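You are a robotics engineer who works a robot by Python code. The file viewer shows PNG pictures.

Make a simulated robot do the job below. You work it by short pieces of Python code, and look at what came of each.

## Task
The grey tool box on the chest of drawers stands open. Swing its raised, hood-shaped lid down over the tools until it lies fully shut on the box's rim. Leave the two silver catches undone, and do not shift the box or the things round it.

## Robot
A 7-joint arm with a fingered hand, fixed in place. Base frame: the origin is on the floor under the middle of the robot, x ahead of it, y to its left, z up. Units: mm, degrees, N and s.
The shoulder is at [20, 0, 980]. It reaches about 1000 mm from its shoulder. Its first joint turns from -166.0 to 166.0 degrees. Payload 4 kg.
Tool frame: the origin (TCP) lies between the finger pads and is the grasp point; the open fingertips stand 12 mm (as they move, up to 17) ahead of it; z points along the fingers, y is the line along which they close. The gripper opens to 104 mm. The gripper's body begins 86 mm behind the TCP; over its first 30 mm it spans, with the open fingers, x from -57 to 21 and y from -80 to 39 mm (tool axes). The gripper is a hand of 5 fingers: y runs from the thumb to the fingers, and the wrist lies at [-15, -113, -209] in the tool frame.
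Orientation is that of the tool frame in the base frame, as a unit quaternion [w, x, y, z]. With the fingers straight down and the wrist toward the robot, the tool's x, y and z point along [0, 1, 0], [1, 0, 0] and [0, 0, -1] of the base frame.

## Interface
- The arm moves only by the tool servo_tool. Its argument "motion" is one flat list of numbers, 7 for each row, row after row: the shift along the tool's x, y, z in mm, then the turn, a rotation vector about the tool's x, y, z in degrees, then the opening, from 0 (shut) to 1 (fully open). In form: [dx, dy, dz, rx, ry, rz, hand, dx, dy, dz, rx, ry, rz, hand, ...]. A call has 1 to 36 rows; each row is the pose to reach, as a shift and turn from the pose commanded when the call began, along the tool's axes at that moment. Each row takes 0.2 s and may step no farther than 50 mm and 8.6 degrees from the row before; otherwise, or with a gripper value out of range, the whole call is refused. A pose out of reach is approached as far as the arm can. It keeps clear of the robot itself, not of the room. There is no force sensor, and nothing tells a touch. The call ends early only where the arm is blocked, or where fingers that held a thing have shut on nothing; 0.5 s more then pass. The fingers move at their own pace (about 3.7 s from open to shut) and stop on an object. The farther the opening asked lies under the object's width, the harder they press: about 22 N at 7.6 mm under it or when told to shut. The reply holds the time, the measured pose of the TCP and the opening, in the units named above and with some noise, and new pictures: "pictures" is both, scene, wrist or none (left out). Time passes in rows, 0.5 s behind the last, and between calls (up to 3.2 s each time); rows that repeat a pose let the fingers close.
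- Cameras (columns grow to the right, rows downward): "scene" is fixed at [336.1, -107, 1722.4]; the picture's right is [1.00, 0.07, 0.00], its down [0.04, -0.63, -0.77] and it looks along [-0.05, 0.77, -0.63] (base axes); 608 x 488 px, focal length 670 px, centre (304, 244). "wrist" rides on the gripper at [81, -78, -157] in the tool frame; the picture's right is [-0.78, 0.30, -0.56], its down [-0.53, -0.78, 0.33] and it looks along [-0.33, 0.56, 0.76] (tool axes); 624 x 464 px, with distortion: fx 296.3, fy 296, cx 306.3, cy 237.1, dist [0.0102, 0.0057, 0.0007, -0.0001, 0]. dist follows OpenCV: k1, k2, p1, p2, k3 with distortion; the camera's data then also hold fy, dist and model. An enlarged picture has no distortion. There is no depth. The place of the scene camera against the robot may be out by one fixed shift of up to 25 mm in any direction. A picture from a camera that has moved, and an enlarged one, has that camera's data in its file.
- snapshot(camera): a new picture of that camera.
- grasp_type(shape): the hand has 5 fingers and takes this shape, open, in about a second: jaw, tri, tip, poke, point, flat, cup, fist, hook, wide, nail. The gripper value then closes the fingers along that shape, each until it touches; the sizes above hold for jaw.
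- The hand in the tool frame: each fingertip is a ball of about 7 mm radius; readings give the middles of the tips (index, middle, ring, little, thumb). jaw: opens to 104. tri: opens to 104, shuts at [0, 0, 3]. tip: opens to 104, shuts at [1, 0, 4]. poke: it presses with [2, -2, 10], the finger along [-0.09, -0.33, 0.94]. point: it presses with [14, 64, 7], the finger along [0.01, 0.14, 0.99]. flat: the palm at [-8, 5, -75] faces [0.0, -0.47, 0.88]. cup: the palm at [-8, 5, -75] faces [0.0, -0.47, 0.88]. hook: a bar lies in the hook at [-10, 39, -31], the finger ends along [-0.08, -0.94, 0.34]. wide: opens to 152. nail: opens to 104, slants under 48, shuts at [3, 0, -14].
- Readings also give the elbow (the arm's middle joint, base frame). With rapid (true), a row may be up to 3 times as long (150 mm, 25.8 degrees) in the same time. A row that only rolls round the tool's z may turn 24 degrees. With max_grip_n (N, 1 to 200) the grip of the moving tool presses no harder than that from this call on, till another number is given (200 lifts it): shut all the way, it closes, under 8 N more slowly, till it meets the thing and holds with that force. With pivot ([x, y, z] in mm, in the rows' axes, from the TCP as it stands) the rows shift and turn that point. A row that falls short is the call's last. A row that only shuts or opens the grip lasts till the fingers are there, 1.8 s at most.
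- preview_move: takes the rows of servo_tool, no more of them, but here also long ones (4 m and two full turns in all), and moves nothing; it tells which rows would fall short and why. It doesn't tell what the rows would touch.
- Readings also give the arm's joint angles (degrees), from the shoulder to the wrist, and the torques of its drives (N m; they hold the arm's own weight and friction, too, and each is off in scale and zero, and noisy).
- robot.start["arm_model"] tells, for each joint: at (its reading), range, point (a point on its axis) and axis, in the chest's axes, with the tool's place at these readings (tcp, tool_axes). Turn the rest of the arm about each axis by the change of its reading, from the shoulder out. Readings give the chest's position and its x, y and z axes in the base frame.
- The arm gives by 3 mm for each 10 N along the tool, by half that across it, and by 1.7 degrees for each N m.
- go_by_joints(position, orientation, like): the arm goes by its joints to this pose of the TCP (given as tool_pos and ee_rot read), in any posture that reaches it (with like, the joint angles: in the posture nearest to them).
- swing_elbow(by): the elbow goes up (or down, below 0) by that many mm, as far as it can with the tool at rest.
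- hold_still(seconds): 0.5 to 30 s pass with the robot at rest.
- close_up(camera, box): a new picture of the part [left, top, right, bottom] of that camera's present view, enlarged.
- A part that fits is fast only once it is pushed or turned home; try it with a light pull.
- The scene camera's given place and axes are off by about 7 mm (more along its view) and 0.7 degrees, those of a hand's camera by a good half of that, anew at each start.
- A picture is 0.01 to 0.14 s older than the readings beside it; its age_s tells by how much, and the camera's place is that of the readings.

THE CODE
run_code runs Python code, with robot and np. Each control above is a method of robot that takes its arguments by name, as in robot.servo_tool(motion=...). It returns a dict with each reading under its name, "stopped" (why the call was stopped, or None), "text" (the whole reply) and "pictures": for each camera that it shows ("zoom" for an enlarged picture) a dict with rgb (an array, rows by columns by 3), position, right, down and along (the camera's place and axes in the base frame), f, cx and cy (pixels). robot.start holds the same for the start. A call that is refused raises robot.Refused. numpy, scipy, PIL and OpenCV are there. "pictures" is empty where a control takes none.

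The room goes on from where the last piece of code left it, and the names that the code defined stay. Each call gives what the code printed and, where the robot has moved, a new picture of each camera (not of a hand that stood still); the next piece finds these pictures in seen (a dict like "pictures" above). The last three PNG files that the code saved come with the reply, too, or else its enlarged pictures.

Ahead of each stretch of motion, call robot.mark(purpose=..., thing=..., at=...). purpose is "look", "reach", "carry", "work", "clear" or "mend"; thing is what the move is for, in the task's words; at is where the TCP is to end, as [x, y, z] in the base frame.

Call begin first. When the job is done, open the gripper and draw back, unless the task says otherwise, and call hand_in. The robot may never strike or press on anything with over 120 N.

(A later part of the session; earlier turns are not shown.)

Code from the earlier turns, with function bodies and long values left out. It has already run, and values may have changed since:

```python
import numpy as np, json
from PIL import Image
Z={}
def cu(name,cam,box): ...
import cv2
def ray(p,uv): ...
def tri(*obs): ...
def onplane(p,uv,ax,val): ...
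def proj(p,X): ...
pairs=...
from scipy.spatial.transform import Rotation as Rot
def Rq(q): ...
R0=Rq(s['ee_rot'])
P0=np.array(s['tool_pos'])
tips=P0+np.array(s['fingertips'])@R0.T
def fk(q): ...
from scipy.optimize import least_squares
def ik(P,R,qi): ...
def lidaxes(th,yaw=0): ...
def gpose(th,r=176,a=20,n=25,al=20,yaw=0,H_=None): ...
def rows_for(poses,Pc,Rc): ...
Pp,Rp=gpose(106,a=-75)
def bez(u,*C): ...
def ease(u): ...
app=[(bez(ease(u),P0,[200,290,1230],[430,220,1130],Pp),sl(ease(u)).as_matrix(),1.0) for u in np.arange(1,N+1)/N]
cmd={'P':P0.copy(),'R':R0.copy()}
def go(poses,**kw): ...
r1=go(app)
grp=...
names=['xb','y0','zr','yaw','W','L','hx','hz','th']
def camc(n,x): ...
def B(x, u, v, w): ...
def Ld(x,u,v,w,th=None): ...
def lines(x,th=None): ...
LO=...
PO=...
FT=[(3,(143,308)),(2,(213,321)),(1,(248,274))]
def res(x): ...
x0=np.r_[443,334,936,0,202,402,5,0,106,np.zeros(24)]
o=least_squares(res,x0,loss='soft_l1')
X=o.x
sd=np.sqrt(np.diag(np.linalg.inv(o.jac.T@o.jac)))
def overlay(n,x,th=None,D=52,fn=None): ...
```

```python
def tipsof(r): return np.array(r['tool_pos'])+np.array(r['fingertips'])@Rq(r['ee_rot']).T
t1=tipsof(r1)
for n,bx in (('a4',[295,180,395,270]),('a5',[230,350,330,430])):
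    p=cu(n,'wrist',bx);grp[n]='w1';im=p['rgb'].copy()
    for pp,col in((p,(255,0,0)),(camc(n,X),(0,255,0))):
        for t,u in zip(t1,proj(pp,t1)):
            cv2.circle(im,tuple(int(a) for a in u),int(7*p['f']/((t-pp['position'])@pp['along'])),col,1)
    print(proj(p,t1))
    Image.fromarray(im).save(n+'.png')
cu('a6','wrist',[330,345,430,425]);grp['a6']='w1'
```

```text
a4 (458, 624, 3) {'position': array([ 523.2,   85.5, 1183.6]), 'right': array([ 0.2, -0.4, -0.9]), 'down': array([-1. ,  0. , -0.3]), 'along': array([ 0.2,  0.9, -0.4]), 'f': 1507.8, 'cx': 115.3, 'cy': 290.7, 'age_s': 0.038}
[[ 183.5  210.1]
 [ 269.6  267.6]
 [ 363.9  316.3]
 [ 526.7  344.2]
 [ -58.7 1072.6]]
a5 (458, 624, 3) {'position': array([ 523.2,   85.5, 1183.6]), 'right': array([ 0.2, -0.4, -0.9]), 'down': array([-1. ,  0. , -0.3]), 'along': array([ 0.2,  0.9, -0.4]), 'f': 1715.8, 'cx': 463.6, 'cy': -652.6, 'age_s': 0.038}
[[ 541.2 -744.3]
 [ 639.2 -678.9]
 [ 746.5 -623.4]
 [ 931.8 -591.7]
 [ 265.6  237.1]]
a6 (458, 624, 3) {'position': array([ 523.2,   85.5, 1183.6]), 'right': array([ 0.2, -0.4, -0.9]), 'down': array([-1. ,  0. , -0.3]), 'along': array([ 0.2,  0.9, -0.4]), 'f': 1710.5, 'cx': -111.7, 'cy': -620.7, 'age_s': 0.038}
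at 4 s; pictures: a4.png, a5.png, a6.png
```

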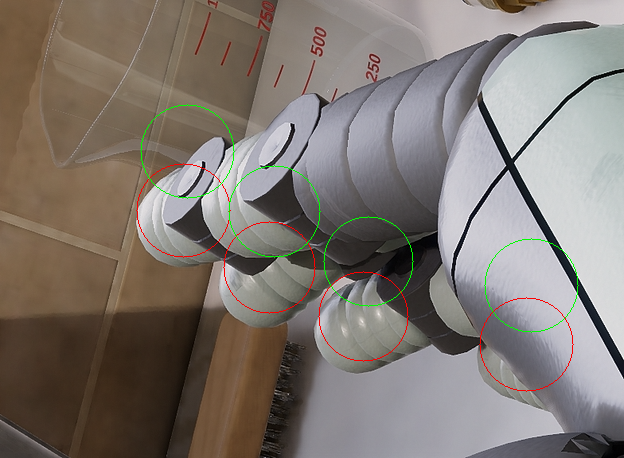

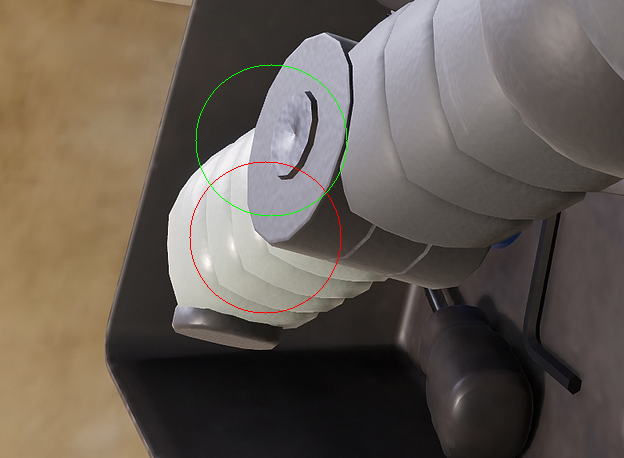

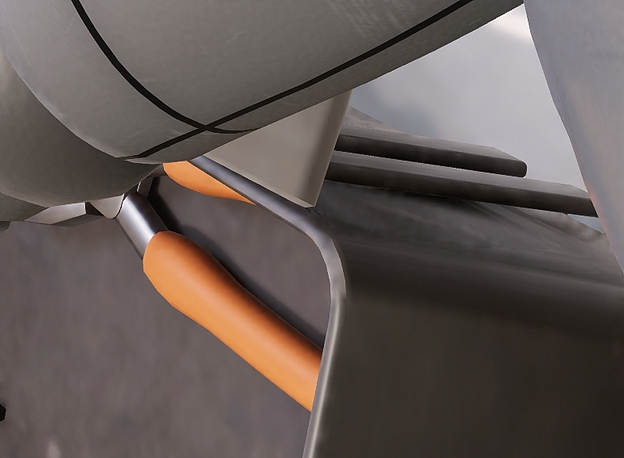

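```python
PO=[pairs[k] for k in ('scratch','pivot','pl tip','hinge near end','hinge far end')]
PO+=[(('s2',(420,356)),('w3',(240,125)),('a6',(158,245))),(('s2',(311,272)),('a5',(574,385))),(('s2',(431,239)),('w3',(88,10))),(('s5',(323,455)),('a3',(98,240)))]
FT2=[('s4',tips[3],(143,308)),('s4',tips[2],(213,321)),('s4',tips[1],(248,274)),('a4',t1[0],(186,218)),('a4',t1[1],(269,277)),('a4',t1[2],(364,323)),('a5',t1[4],(255,238))]
def res(x):
    C={n:camc(n,x) for n in grp};Ls=lines(x);out=[]
    for ln,n,uvs in LO:
        a,b=Ls[ln];e=(b-a)/np.linalg.norm(b-a)
        for uv in uvs:
            o,d=ray(C[n],uv);nn=np.cross(d,e);out.append((a-o)@nn/np.linalg.norm(nn)/0.8)
    for ob in PO:
        X,rs=tri(*[(C[n],uv) for n,uv in ob]);out+=list(np.ravel(rs)/1.0)
    for n,t,uv in FT2:
        o,d=ray(C[n],uv);v=t-o;out+=list((v-d*(v@d))/1.2)
    out+=list(x[9:12]/12)+list(x[12:15]/0.6)+list(x[15:18]/3)+list(x[18:21]/0.35)
    for k in range((len(x)-21)//6): out+=list(x[21+6*k:24+6*k]/1.0)+list(x[24+6*k:27+6*k]/0.2)
    out.append(x[7]/3)
    return np.array(out)
o=least_squares(res,x0,loss='soft_l1',f_scale=2);X=o.x
sd=np.sqrt(np.diag(np.linalg.inv(o.jac.T@o.jac)))
print({n:(float(round(a,1)),float(round(b,1))) for n,a,b in zip(names,X,sd)});print(X[9:].reshape(-1,6))
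i=0
for ln,n,uvs in LO: print(ln,n,o.fun[i:i+len(uvs)]);i+=len(uvs)
print(o.fun[i:])
for n in('a1','a6','w1'):overlay(n,X)
```

```text
{'xb': (442.6, 1.3), 'y0': (336.5, 1.8), 'zr': (943.3, 1.7), 'yaw': (-0.1, 0.2), 'W': (206.5, 0.8), 'L': (396.9, 1.9), 'hx': (3.1, 0.4), 'hz': (0.8, 0.6), 'th': (105.4, 0.3)}
[[-16.3  -5.3   2.5  -0.2   0.3  -0.4]
 [ -0.3   0.6   0.7   0.4   0.1  -0.2]
 [ -0.2   0.1   0.6   0.2   0.   -0.1]
 [  0.2   0.   -0.5  -0.   -0.    0. ]]
bf s2 [-0.7 -1.1]
bf w3 [-1.7 -0.7]
bf a2 [-0.6  0.5]
bn w3 [1.1 0.8]
bn a2 [ 0.1 -0. ]
bfar s2 [ 0.2 -0. ]
bfar a2 [-0.8  0.3]
bb w2 [0.3 1.2 0.4]
bb s3 [ 0.3 -0.8]
ln a1 [ 0.  -0.3]
ln w2 [ 1.4 -0.5]
ln s3 [0.8 1.1]
lf w2 [-3.  -3.7]
lf s3 [-0.4 -0.4]
lf s5 [0.5 0.5]
lf a3 [ 0.6 -0.4]
lfar s5 [-0.8  0.8]
lb w2 [-0.3  0.2  0.7]
h s3 [1.4 1.9]
h w2 [0.4 0.9]
h s2 [0.3 0.7]
[-0.1 -0.2 -0.2  0.1  0.2  0.2  0.4  0.5  0.4 -0.4 -0.5 -0.4 -0.1 -0.2
 -0.1  0.1  0.2  0.1  0.5  0.7  0.5 -0.5 -0.7 -0.5 -0.2 -0.3 -0.3  0.2
  0.3  0.3 -0.3 -0.8 -0.6  1.2  1.6  1.2 -0.9 -0.8 -0.7 -0.2 -0.2 -0.1
  0.2  0.2  0.1 -0.2 -0.3 -0.3  0.2  0.3  0.3 -0.3 -0.  -0.1  0.3  0.
  0.1  0.9 -0.6 -1.  -0.1  0.1  0.1 -0.5  0.   0.3  0.1  0.2  0.4  0.3
 -0.   0.1 -0.1  0.   0.  -0.4 -0.4 -0.6 -1.4 -0.4  0.2 -0.3  0.5 -0.7
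 -0.1  0.2  0.2  1.2  0.2 -0.5 -0.2  0.1  0.6  0.8  0.2 -0.6  0.2  0.
 -0.5 -0.2 -0.1  0.2  0.3]
at 4 s; pictures: o_a1.png, o_a6.png, o_w1.png
```

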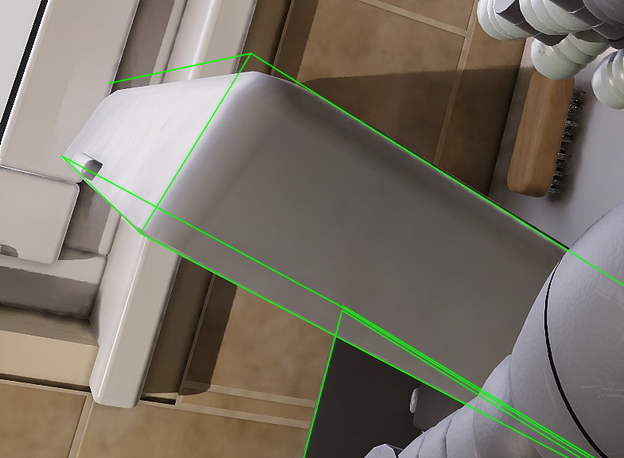

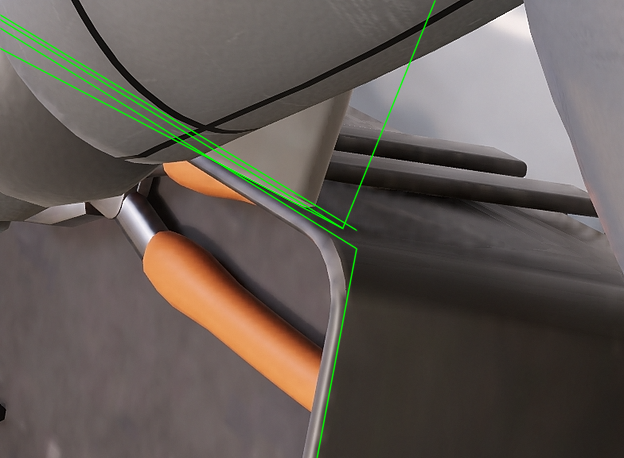

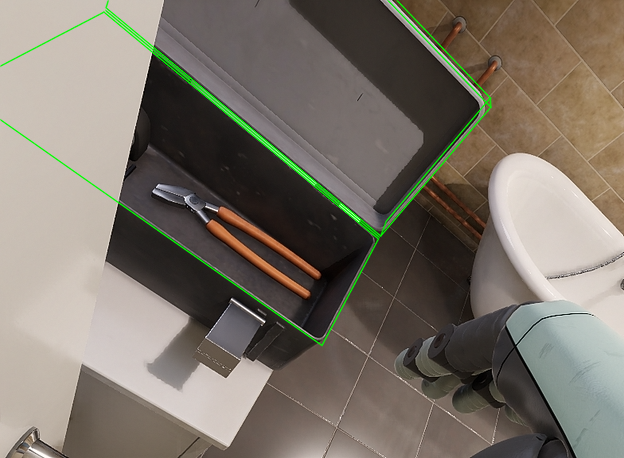

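```python
H=B(X,X[6],0,X[7]);print(H)
p=cu('a7','wrist',[265,245,345,305]);grp['a7']='w1'
def lidc(P,th): 
    return np.array(lidaxes(th))@(P-H)
for uv in [(400,145),(480,193),(565,246)]:
    print([lidc(onplane(camc('a1',X),uv,1,H[1]+v),105.4) for v in (0,30,130,260)])
```

```text
[445.8 336.5 944.1]
a7 (458, 624, 3) {'position': array([ 523.2,   85.5, 1183.6]), 'right': array([ 0.2, -0.4, -0.9]), 'down': array([-1. ,  0. , -0.3]), 'along': array([ 0.2,  0.9, -0.4]), 'f': 2262.8, 'cx': 321.9, 'cy': -60.3, 'age_s': 0.038}
[array([161.4,   0. ,  51.5]), array([150.7,  30. ,  56.4]), array([114.9, 130. ,  72.7]), array([ 68.4, 260. ,  93.9])]
[array([133.2,   0. ,  51.9]), array([119.1,  30. ,  56.9]), array([ 72. , 130. ,  73.4]), array([ 10.9, 260. ,  94.8])]
[array([100.5,   0. ,  51.9]), array([82.5, 30. , 56.9]), array([ 22.5, 130. ,  73.3]), array([-55.6, 260. ,  94.8])]
at 4 s; pictures: a7.png
```

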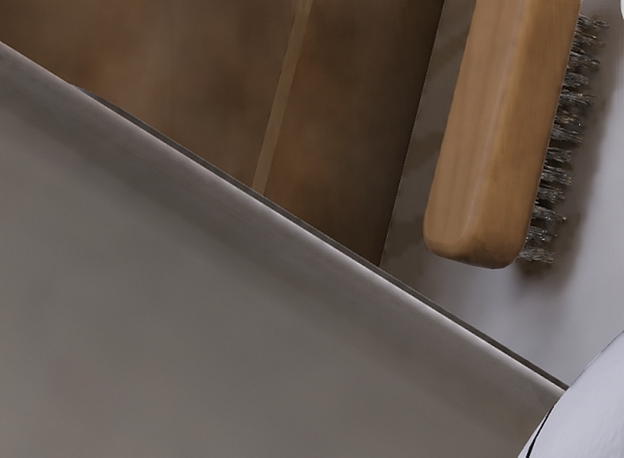

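```python
G=dict(r=176,n=28,al=20)
Pg,Rg=gpose(103.8,a=17,**G)
robot.mark(purpose='reach',thing='lid of the tool box',at=[float(a) for a in Pg])
ps=[]
for a,th,g in [(-60,105.9,0.96),(-38,105.7,0.91),(-16,105.5,0.86),(2,105.4,0.81),(12,105.0,0.76),(17,104.4,0.71),(17,103.8,0.66),(17,103.8,0.4)]:
    ps.append((*gpose(th,a=a,**G),g))
r2=go(ps,max_grip_n=5)
```

```text
time: 6.7
tool_pos: [515.0, 353.4, 1109.8]
ee_rot: [0.645, -0.452, -0.503, -0.355]
width: 57.7
shape: jaw
fingertips: [[6.5, 37.1, 4.2], [-11.9, 37.0, 4.4], [-27.2, 36.9, 0.0], [-41.6, 32.4, -12.3], [0.1, -34.4, 3.3]]
joint angles: [-142.4, -74.2, -84.0, 100.2, -19.5, 11.8, 49.4]
joint torques: [-0.38, 20.7, 14.36, -1.33, 0.4, -0.29, -0.26]
elbow: [312.7, -222.7, 1080.3]
joints allow a turn about the tool's z of: [100.0, -10.0]
chest position: [0.6, 0.1, 979.8]
chest axes: [[1.0, 0.0, -0.0001], [0.0, 1.0, -0.0001], [0.0001, 0.0001, 1.0]]
stopped None
err [ 0.1 -0.1  1.4] [ 0.1  0.2 -0.2]
at 7 s; pictures: scene, wrist
```

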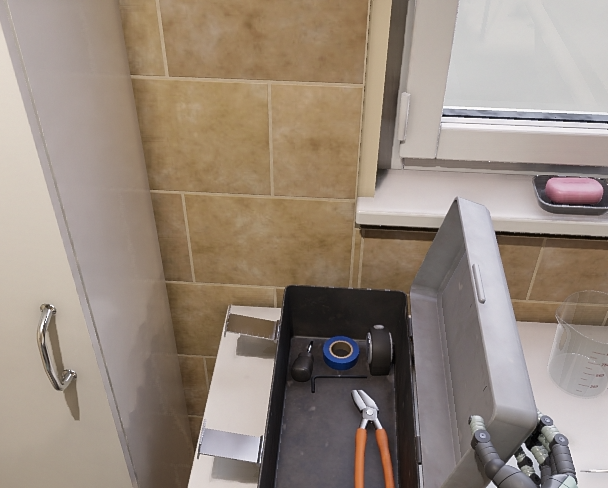

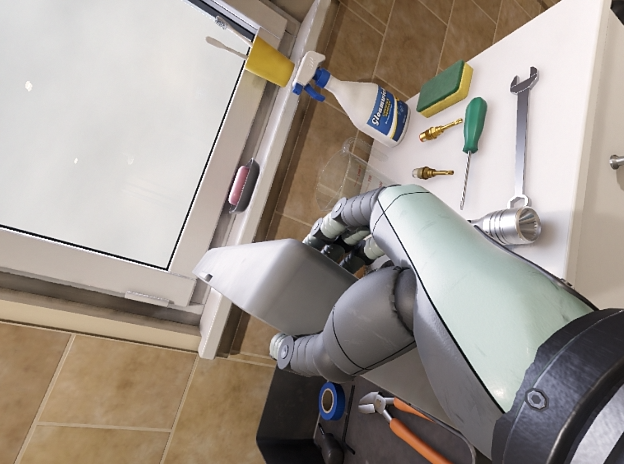

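```python
cu('b1','scene',[450,390,590,488]);grp['b1']='s'
cu('b2','wrist',[230,200,400,390])
t2=tipsof(r2)
print([lidc(t,104.8) for t in t2])
p=camc('b1',X);im=p['rgb'].copy()
for t,u in zip(t2,proj(p,t2)): cv2.circle(im,tuple(int(a) for a in u),int(7*p['f']/((t-p['position'])@p['along'])),(255,0,0),1)
Image.fromarray(im).save('b1.png')
sw=[(*gpose(th,a=17,**G),0.4) for th in np.linspace(103.8,0,20)[1:]]
print(robot.preview_move(motion=rows_for(sw,cmd['P'],cmd['R']))['text'])
```

```text
b1 (488, 608, 3) {'position': array([ 336.1, -107. , 1722.4]), 'right': array([1. , 0.1, 0. ]), 'down': array([ 0. , -0.6, -0.8]), 'along': array([-0.1,  0.8, -0.6]), 'f': 2911.4, 'cx': -634.1, 'cy': -571.7, 'age_s': 0.02}
b2 (458, 624, 3) {'position': array([ 515.9,  180.5, 1191.9]), 'right': array([ 0.3, -0.4, -0.9]), 'down': array([-0.9,  0. , -0.3]), 'along': array([ 0.2,  0.9, -0.4]), 'f': 716.6, 'cx': 290.8, 'cy': 89.7, 'age_s': 0.045}
[array([184.9,  33.4,  58. ]), array([166.5,  33.6,  58.1]), array([151.2,  29.5,  59.7]), array([136.8,  16.4,  59.9]), array([177.4,   8.3,  -8.9])]
every row is in reach
fingertips at the last pose, as now bent (base frame): [[263.0, 370.0, 1006.0], [280.0, 370.0, 1006.0], [296.0, 366.0, 1007.0], [311.0, 354.0, 1008.0], [269.0, 344.0, 939.0]]
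at 7 s; pictures: scene, wrist, b2.png, b1.png
```

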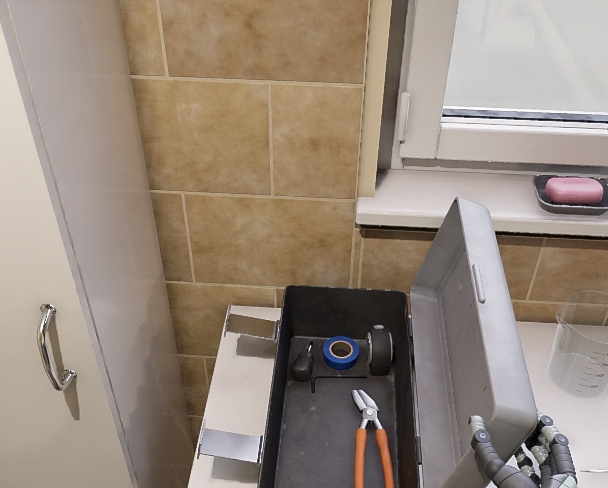

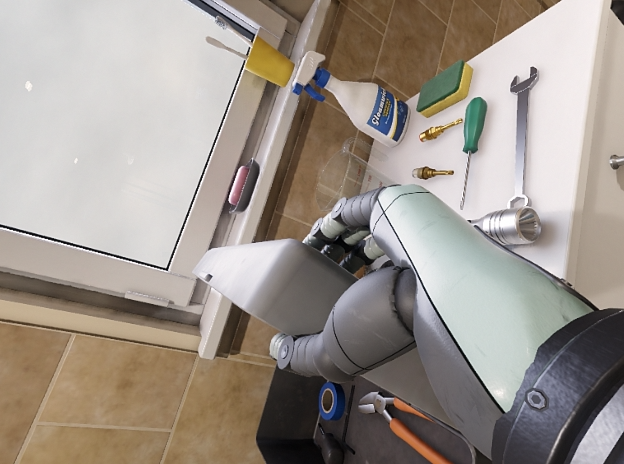

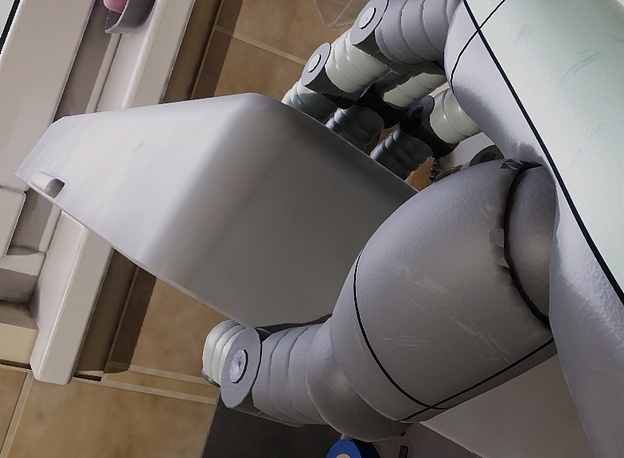

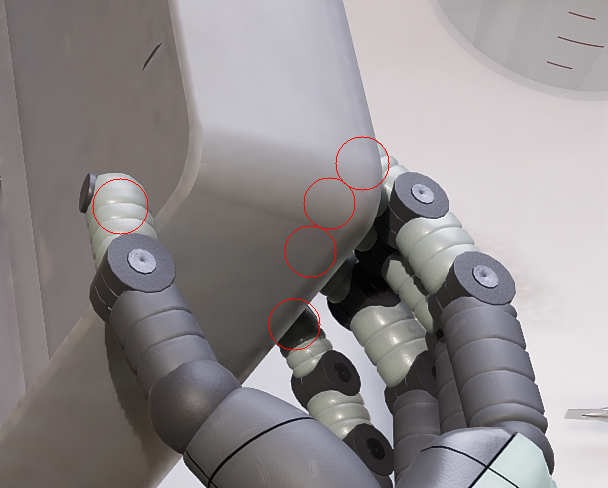

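```python
N=22
def ease2(u): return 0.25*u+0.75*(3*u*u-2*u**3)
ths=[103.8+(7-103.8)*ease2(u) for u in np.arange(1,N+1)/N]
sw=[(*gpose(th,a=17,**G),0.4) for th in ths]
robot.mark(purpose='work',thing='lid of the tool box',at=[float(a) for a in sw[-1][0]])
r3=go(sw)
```

```text
time: 11.5
tool_pos: [274.5, 353.8, 995.2]
ee_rot: [-0.05, 0.037, 0.816, 0.574]
width: 58.1
shape: jaw
fingertips: [[6.1, 34.7, 4.2], [-11.1, 34.8, 4.4], [-26.6, 35.8, 0.0], [-42.1, 31.8, -12.5], [0.4, -37.6, 3.3]]
joint angles: [-140.4, -69.0, -104.6, 135.2, -78.9, -42.2, 2.1]
joint torques: [-0.99, 14.7, 11.31, 0.42, -0.3, -1.33, -0.05]
elbow: [293.3, -227.2, 1115.6]
joints allow a turn about the tool's z of: [260.0, -280.0]
chest position: [0.6, 0.1, 979.8]
chest axes: [[1.0, 0.0, -0.0001], [0.0, 1.0, 0.0], [0.0001, 0.0, 1.0]]
stopped None
err [0.  0.3 1.8] [ 0.2  0.1 -0.2]
at 11 s; pictures: scene, wrist
```

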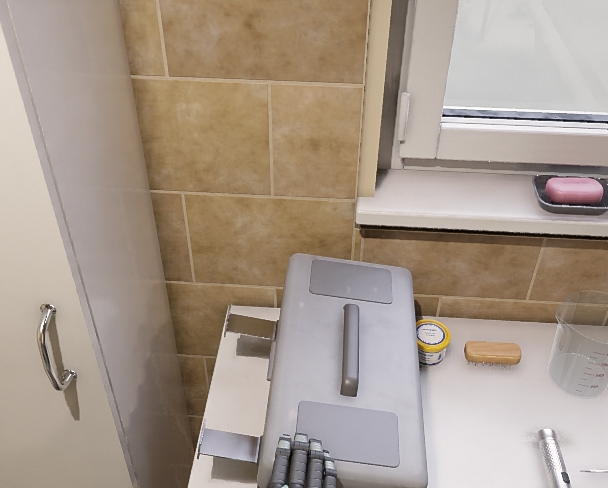

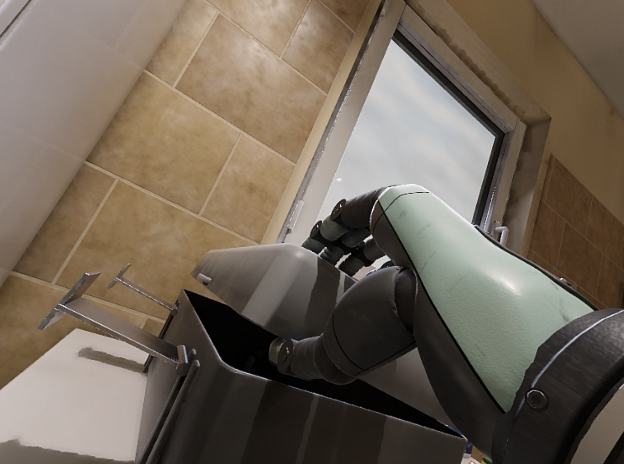

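```python
p=cu('c1','wrist',[200,290,380,420]);grp['c1']='w1'
t3=tipsof(r3);print(t3)
def bright(n,g=0.55):
    Z[n]['rgb']=(255*(Z[n]['rgb']/255.)**g).astype(np.uint8)
bright('c1')
Image.fromarray(Z['c1']['rgb']).save('c1.png')
overlay('c1',X,th=7)
pc=camc('c1',X)
im=np.array(Image.open('o_c1.png'))
for t,u in zip(t3,proj(pc,t3)): cv2.circle(im,tuple(int(a) for a in u),int(7*pc['f']/((t-pc['position'])@pc['along'])),(255,0,0),1)
Image.fromarray(im).save('o_c1.png')
```

```text
c1 (458, 624, 3) {'position': array([190. , 180.9, 983.6]), 'right': array([ 0.8, -0.4,  0.4]), 'down': array([ 0.4,  0. , -0.9]), 'along': array([0.4, 0.9, 0.2]), 'f': 1029.0, 'cx': 368.3, 'cy': -178.5, 'age_s': 0.018}
[[ 272.4  369.5 1027. ]
 [ 289.4  369.7 1024.8]
 [ 305.1  365.8 1025.3]
 [ 320.5  352.7 1023.9]
 [ 269.5  344.2  959. ]]
at 11 s; pictures: c1.png, o_c1.png
```

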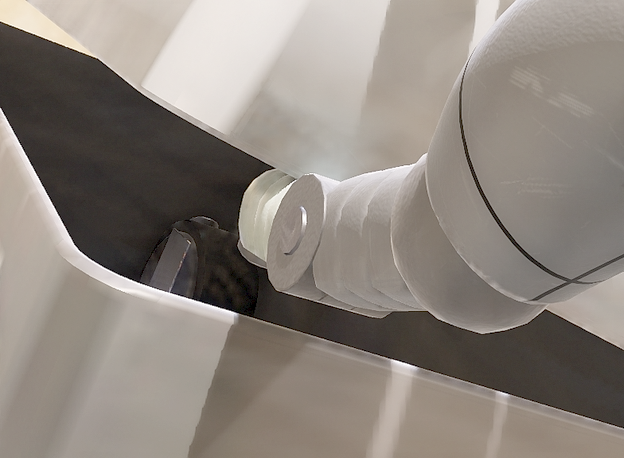

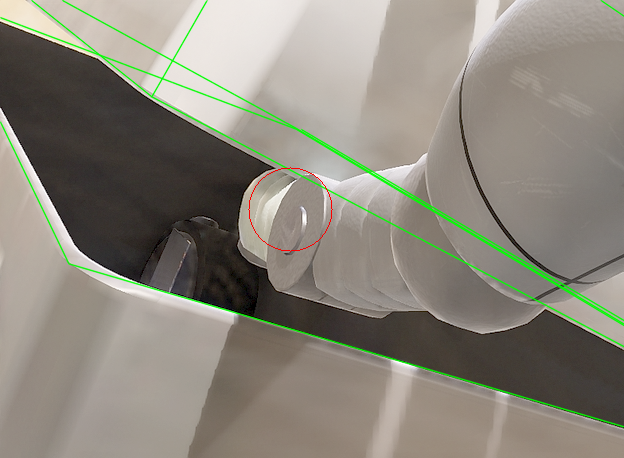

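```python
Pc,Rc=cmd['P'].copy(),cmd['R'].copy()
ps=[(Pc+[0,dy,dz],Rc,0.635) for dy,dz in [(-0.5,-1),(-3,-2),(-6,-2),(-9,-2.5),(-11,-3),(-12.5,-4),(-14,-5),(-15.5,-6.5),(-17,-8),(-19,-9),(-23,-9)]]
robot.mark(purpose='work',thing='lid of the tool box',at=[float(a) for a in ps[-1][0]])
r4=go(ps)
print(tipsof(r4))
```

```text
time: 14.2
tool_pos: [274.3, 331.0, 986.0]
ee_rot: [-0.05, 0.037, 0.818, 0.572]
width: 67.8
shape: jaw
fingertips: [[6.3, 39.3, 3.8], [-10.4, 39.7, 4.3], [-26.5, 39.6, -0.1], [-41.5, 42.9, -12.0], [0.3, -40.5, 3.2]]
joint angles: [-136.1, -69.1, -106.3, 136.4, -85.0, -42.9, 6.2]
joint torques: [-0.32, 15.15, 8.74, -0.07, 0.06, -0.89, -0.16]
elbow: [278.1, -246.2, 1115.3]
joints allow a turn about the tool's z of: [120.0, -270.0]
chest position: [0.5, 0.1, 979.8]
chest axes: [[1.0, 0.0, 0.0], [0.0, 1.0, 0.0], [0.0, 0.0, 1.0]]
stopped None
err [-0.2  0.5  1.6] [-0.1  0.1 -0.2]
[[ 272.5  348.1 1022.1]
 [ 289.1  348.6 1020.2]
 [ 305.3  344.4 1019.6]
 [ 321.   334.3 1024.9]
 [ 269.1  320.1  947.2]]
at 14 s; pictures: scene, wrist
```

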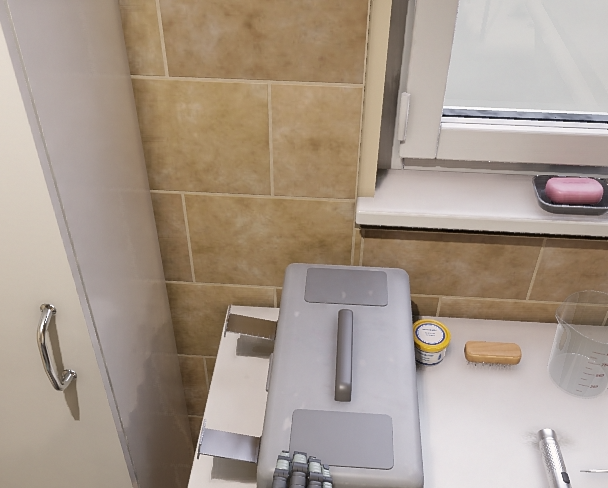

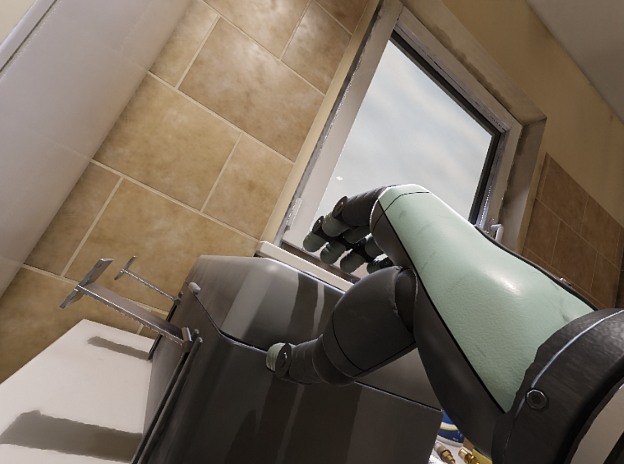

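```python
for n,bx in (('d1',[175,280,295,370]),('d2',[345,355,465,445])):
    cu(n,'wrist',bx);grp[n]='w1';bright(n);Image.fromarray(Z[n]['rgb']).save(n+'.png')
overlay('d1',X,th=0)
```

```text
d1 (458, 624, 3) {'position': array([190.9, 156.5, 975.7]), 'right': array([ 0.8, -0.4,  0.4]), 'down': array([ 0.4,  0. , -0.9]), 'along': array([0.4, 0.9, 0.2]), 'f': 1511.9, 'cx': 674.6, 'cy': -218.4, 'age_s': 0.031}
d2 (458, 624, 3) {'position': array([190.9, 156.5, 975.7]), 'right': array([ 0.8, -0.4,  0.4]), 'down': array([ 0.4,  0. , -0.9]), 'along': array([0.4, 0.9, 0.2]), 'f': 1521.7, 'cx': -191.9, 'cy': -602.0, 'age_s': 0.031}
at 14 s; pictures: d1.png, d2.png, o_d1.png
```

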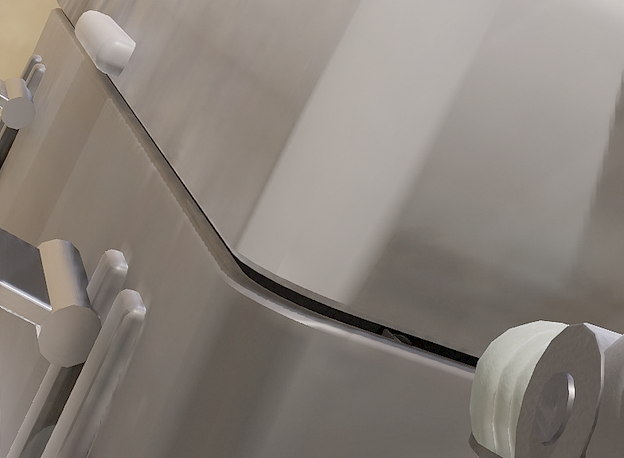

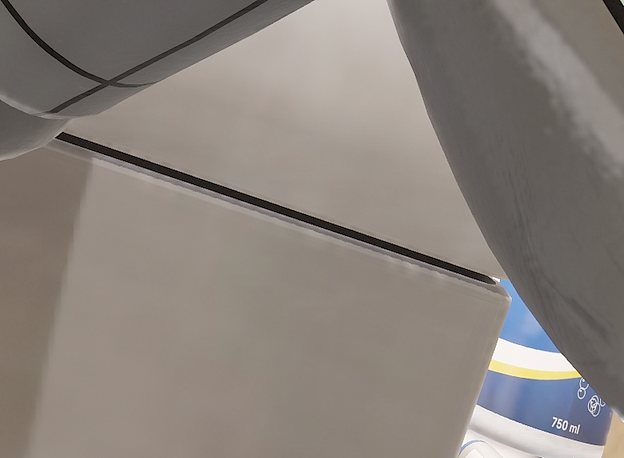

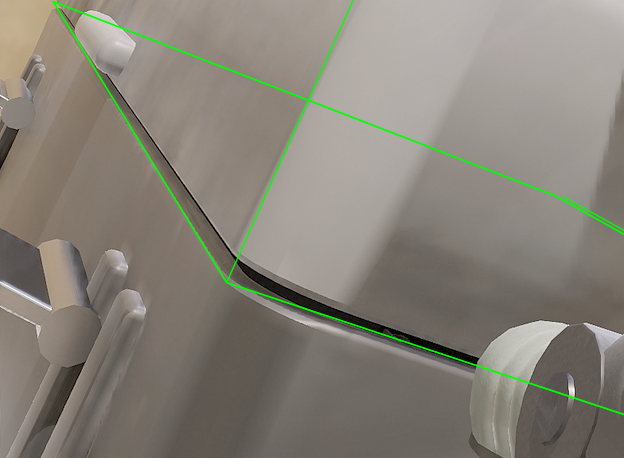

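```python
from scipy.ndimage import map_coordinates
for n,xs in (('d1',[250,254,264,268]),('d2',[345,360,380,400,420,430])):
    pc=camc(n,X);g=((Z[n]['rgb']/255.)**(1/.55)).mean(2)*255
    for x in xs:
        zs=np.arange(938,951,0.05);uv=proj(pc,np.c_[np.full_like(zs,x),np.full_like(zs,H[1]),zs])
        v=map_coordinates(g,[uv[:,1],uv[:,0]],order=1);i=v.argmin();th=(v[i]+min(v[max(i-35,0)],v[min(i+35,len(v)-1)]))/2
        a=b=i
        while a>0 and v[a]<th:a-=1
        while b<len(v)-1 and v[b]<th:b+=1
        print(x,round(zs[a],2),round(zs[b],2),round(zs[b]-zs[a],2))
```

```text
250 943.2 944.45 1.25
254 943.1 944.35 1.25
264 942.95 944.3 1.35
268 942.95 944.3 1.35
345 942.8 943.9 1.1
360 942.7 943.85 1.15
380 942.65 943.8 1.15
400 942.55 943.7 1.15
420 942.5 943.6 1.1
430 942.6 943.1 0.5
at 14 s; pictures: none, as the robot has not moved
```

```python
Pc,Rc=cmd['P'].copy(),cmd['R'].copy()
N=8
ps=[(Pc+np.array([25,-100,45])*ease(u),Rc,min(1,0.635+0.42*u)) for u in np.arange(1,N+1)/N]
print(robot.preview_move(motion=rows_for(ps,Pc,Rc))['text'])
robot.mark(purpose='clear',thing='lid of the tool box',at=[float(a) for a in ps[-1][0]])
r5=go(ps)
```

```text
every row is in reach
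fingertips at the last pose, as now bent (base frame): [[297.0, 248.0, 1066.0], [314.0, 248.0, 1064.0], [330.0, 244.0, 1064.0], [346.0, 234.0, 1069.0], [294.0, 219.0, 990.0]]
time: 16.2
tool_pos: [298.3, 230.4, 1031.0]
ee_rot: [-0.05, 0.037, 0.818, 0.572]
width: 100.1
shape: jaw
fingertips: [[5.8, 58.4, 2.3], [-11.1, 59.3, 4.3], [-27.8, 59.5, -0.8], [-42.8, 53.0, -18.2], [1.0, -61.0, 1.1]]
joint angles: [-113.7, -58.0, -101.2, 135.3, -105.2, -52.8, 36.5]
joint torques: [-0.19, 13.43, 8.31, -1.85, 0.67, -0.78, -0.15]
elbow: [153.0, -294.6, 1182.1]
joints allow a turn about the tool's z of: [290.0, -280.0]
chest position: [0.5, 0.1, 979.8]
chest axes: [[1.0, 0.0, 0.0], [0.0, 1.0, 0.0], [0.0, 0.0, 1.0]]
stopped None
err [-1.2 -0.1  1.6] [-0.1  0.1 -0.2]
at 16 s; pictures: scene, wrist
```

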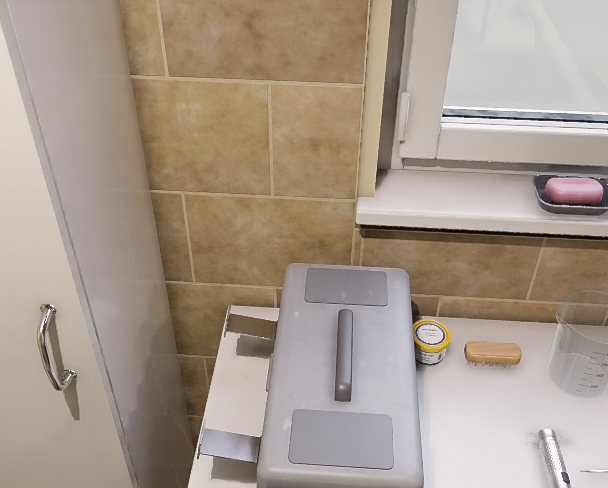

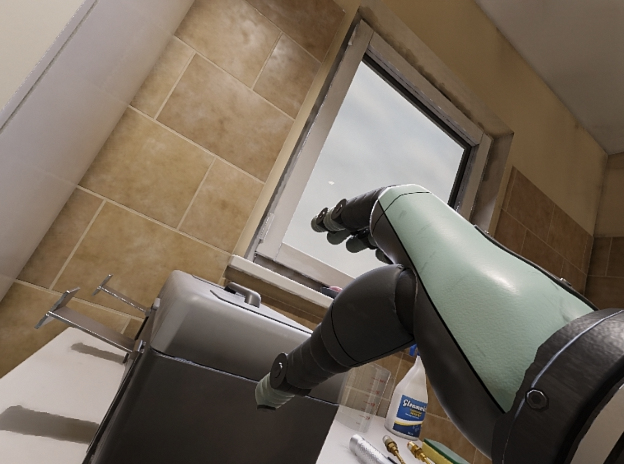

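Request:
hand_in()

```text
Handed in.
```

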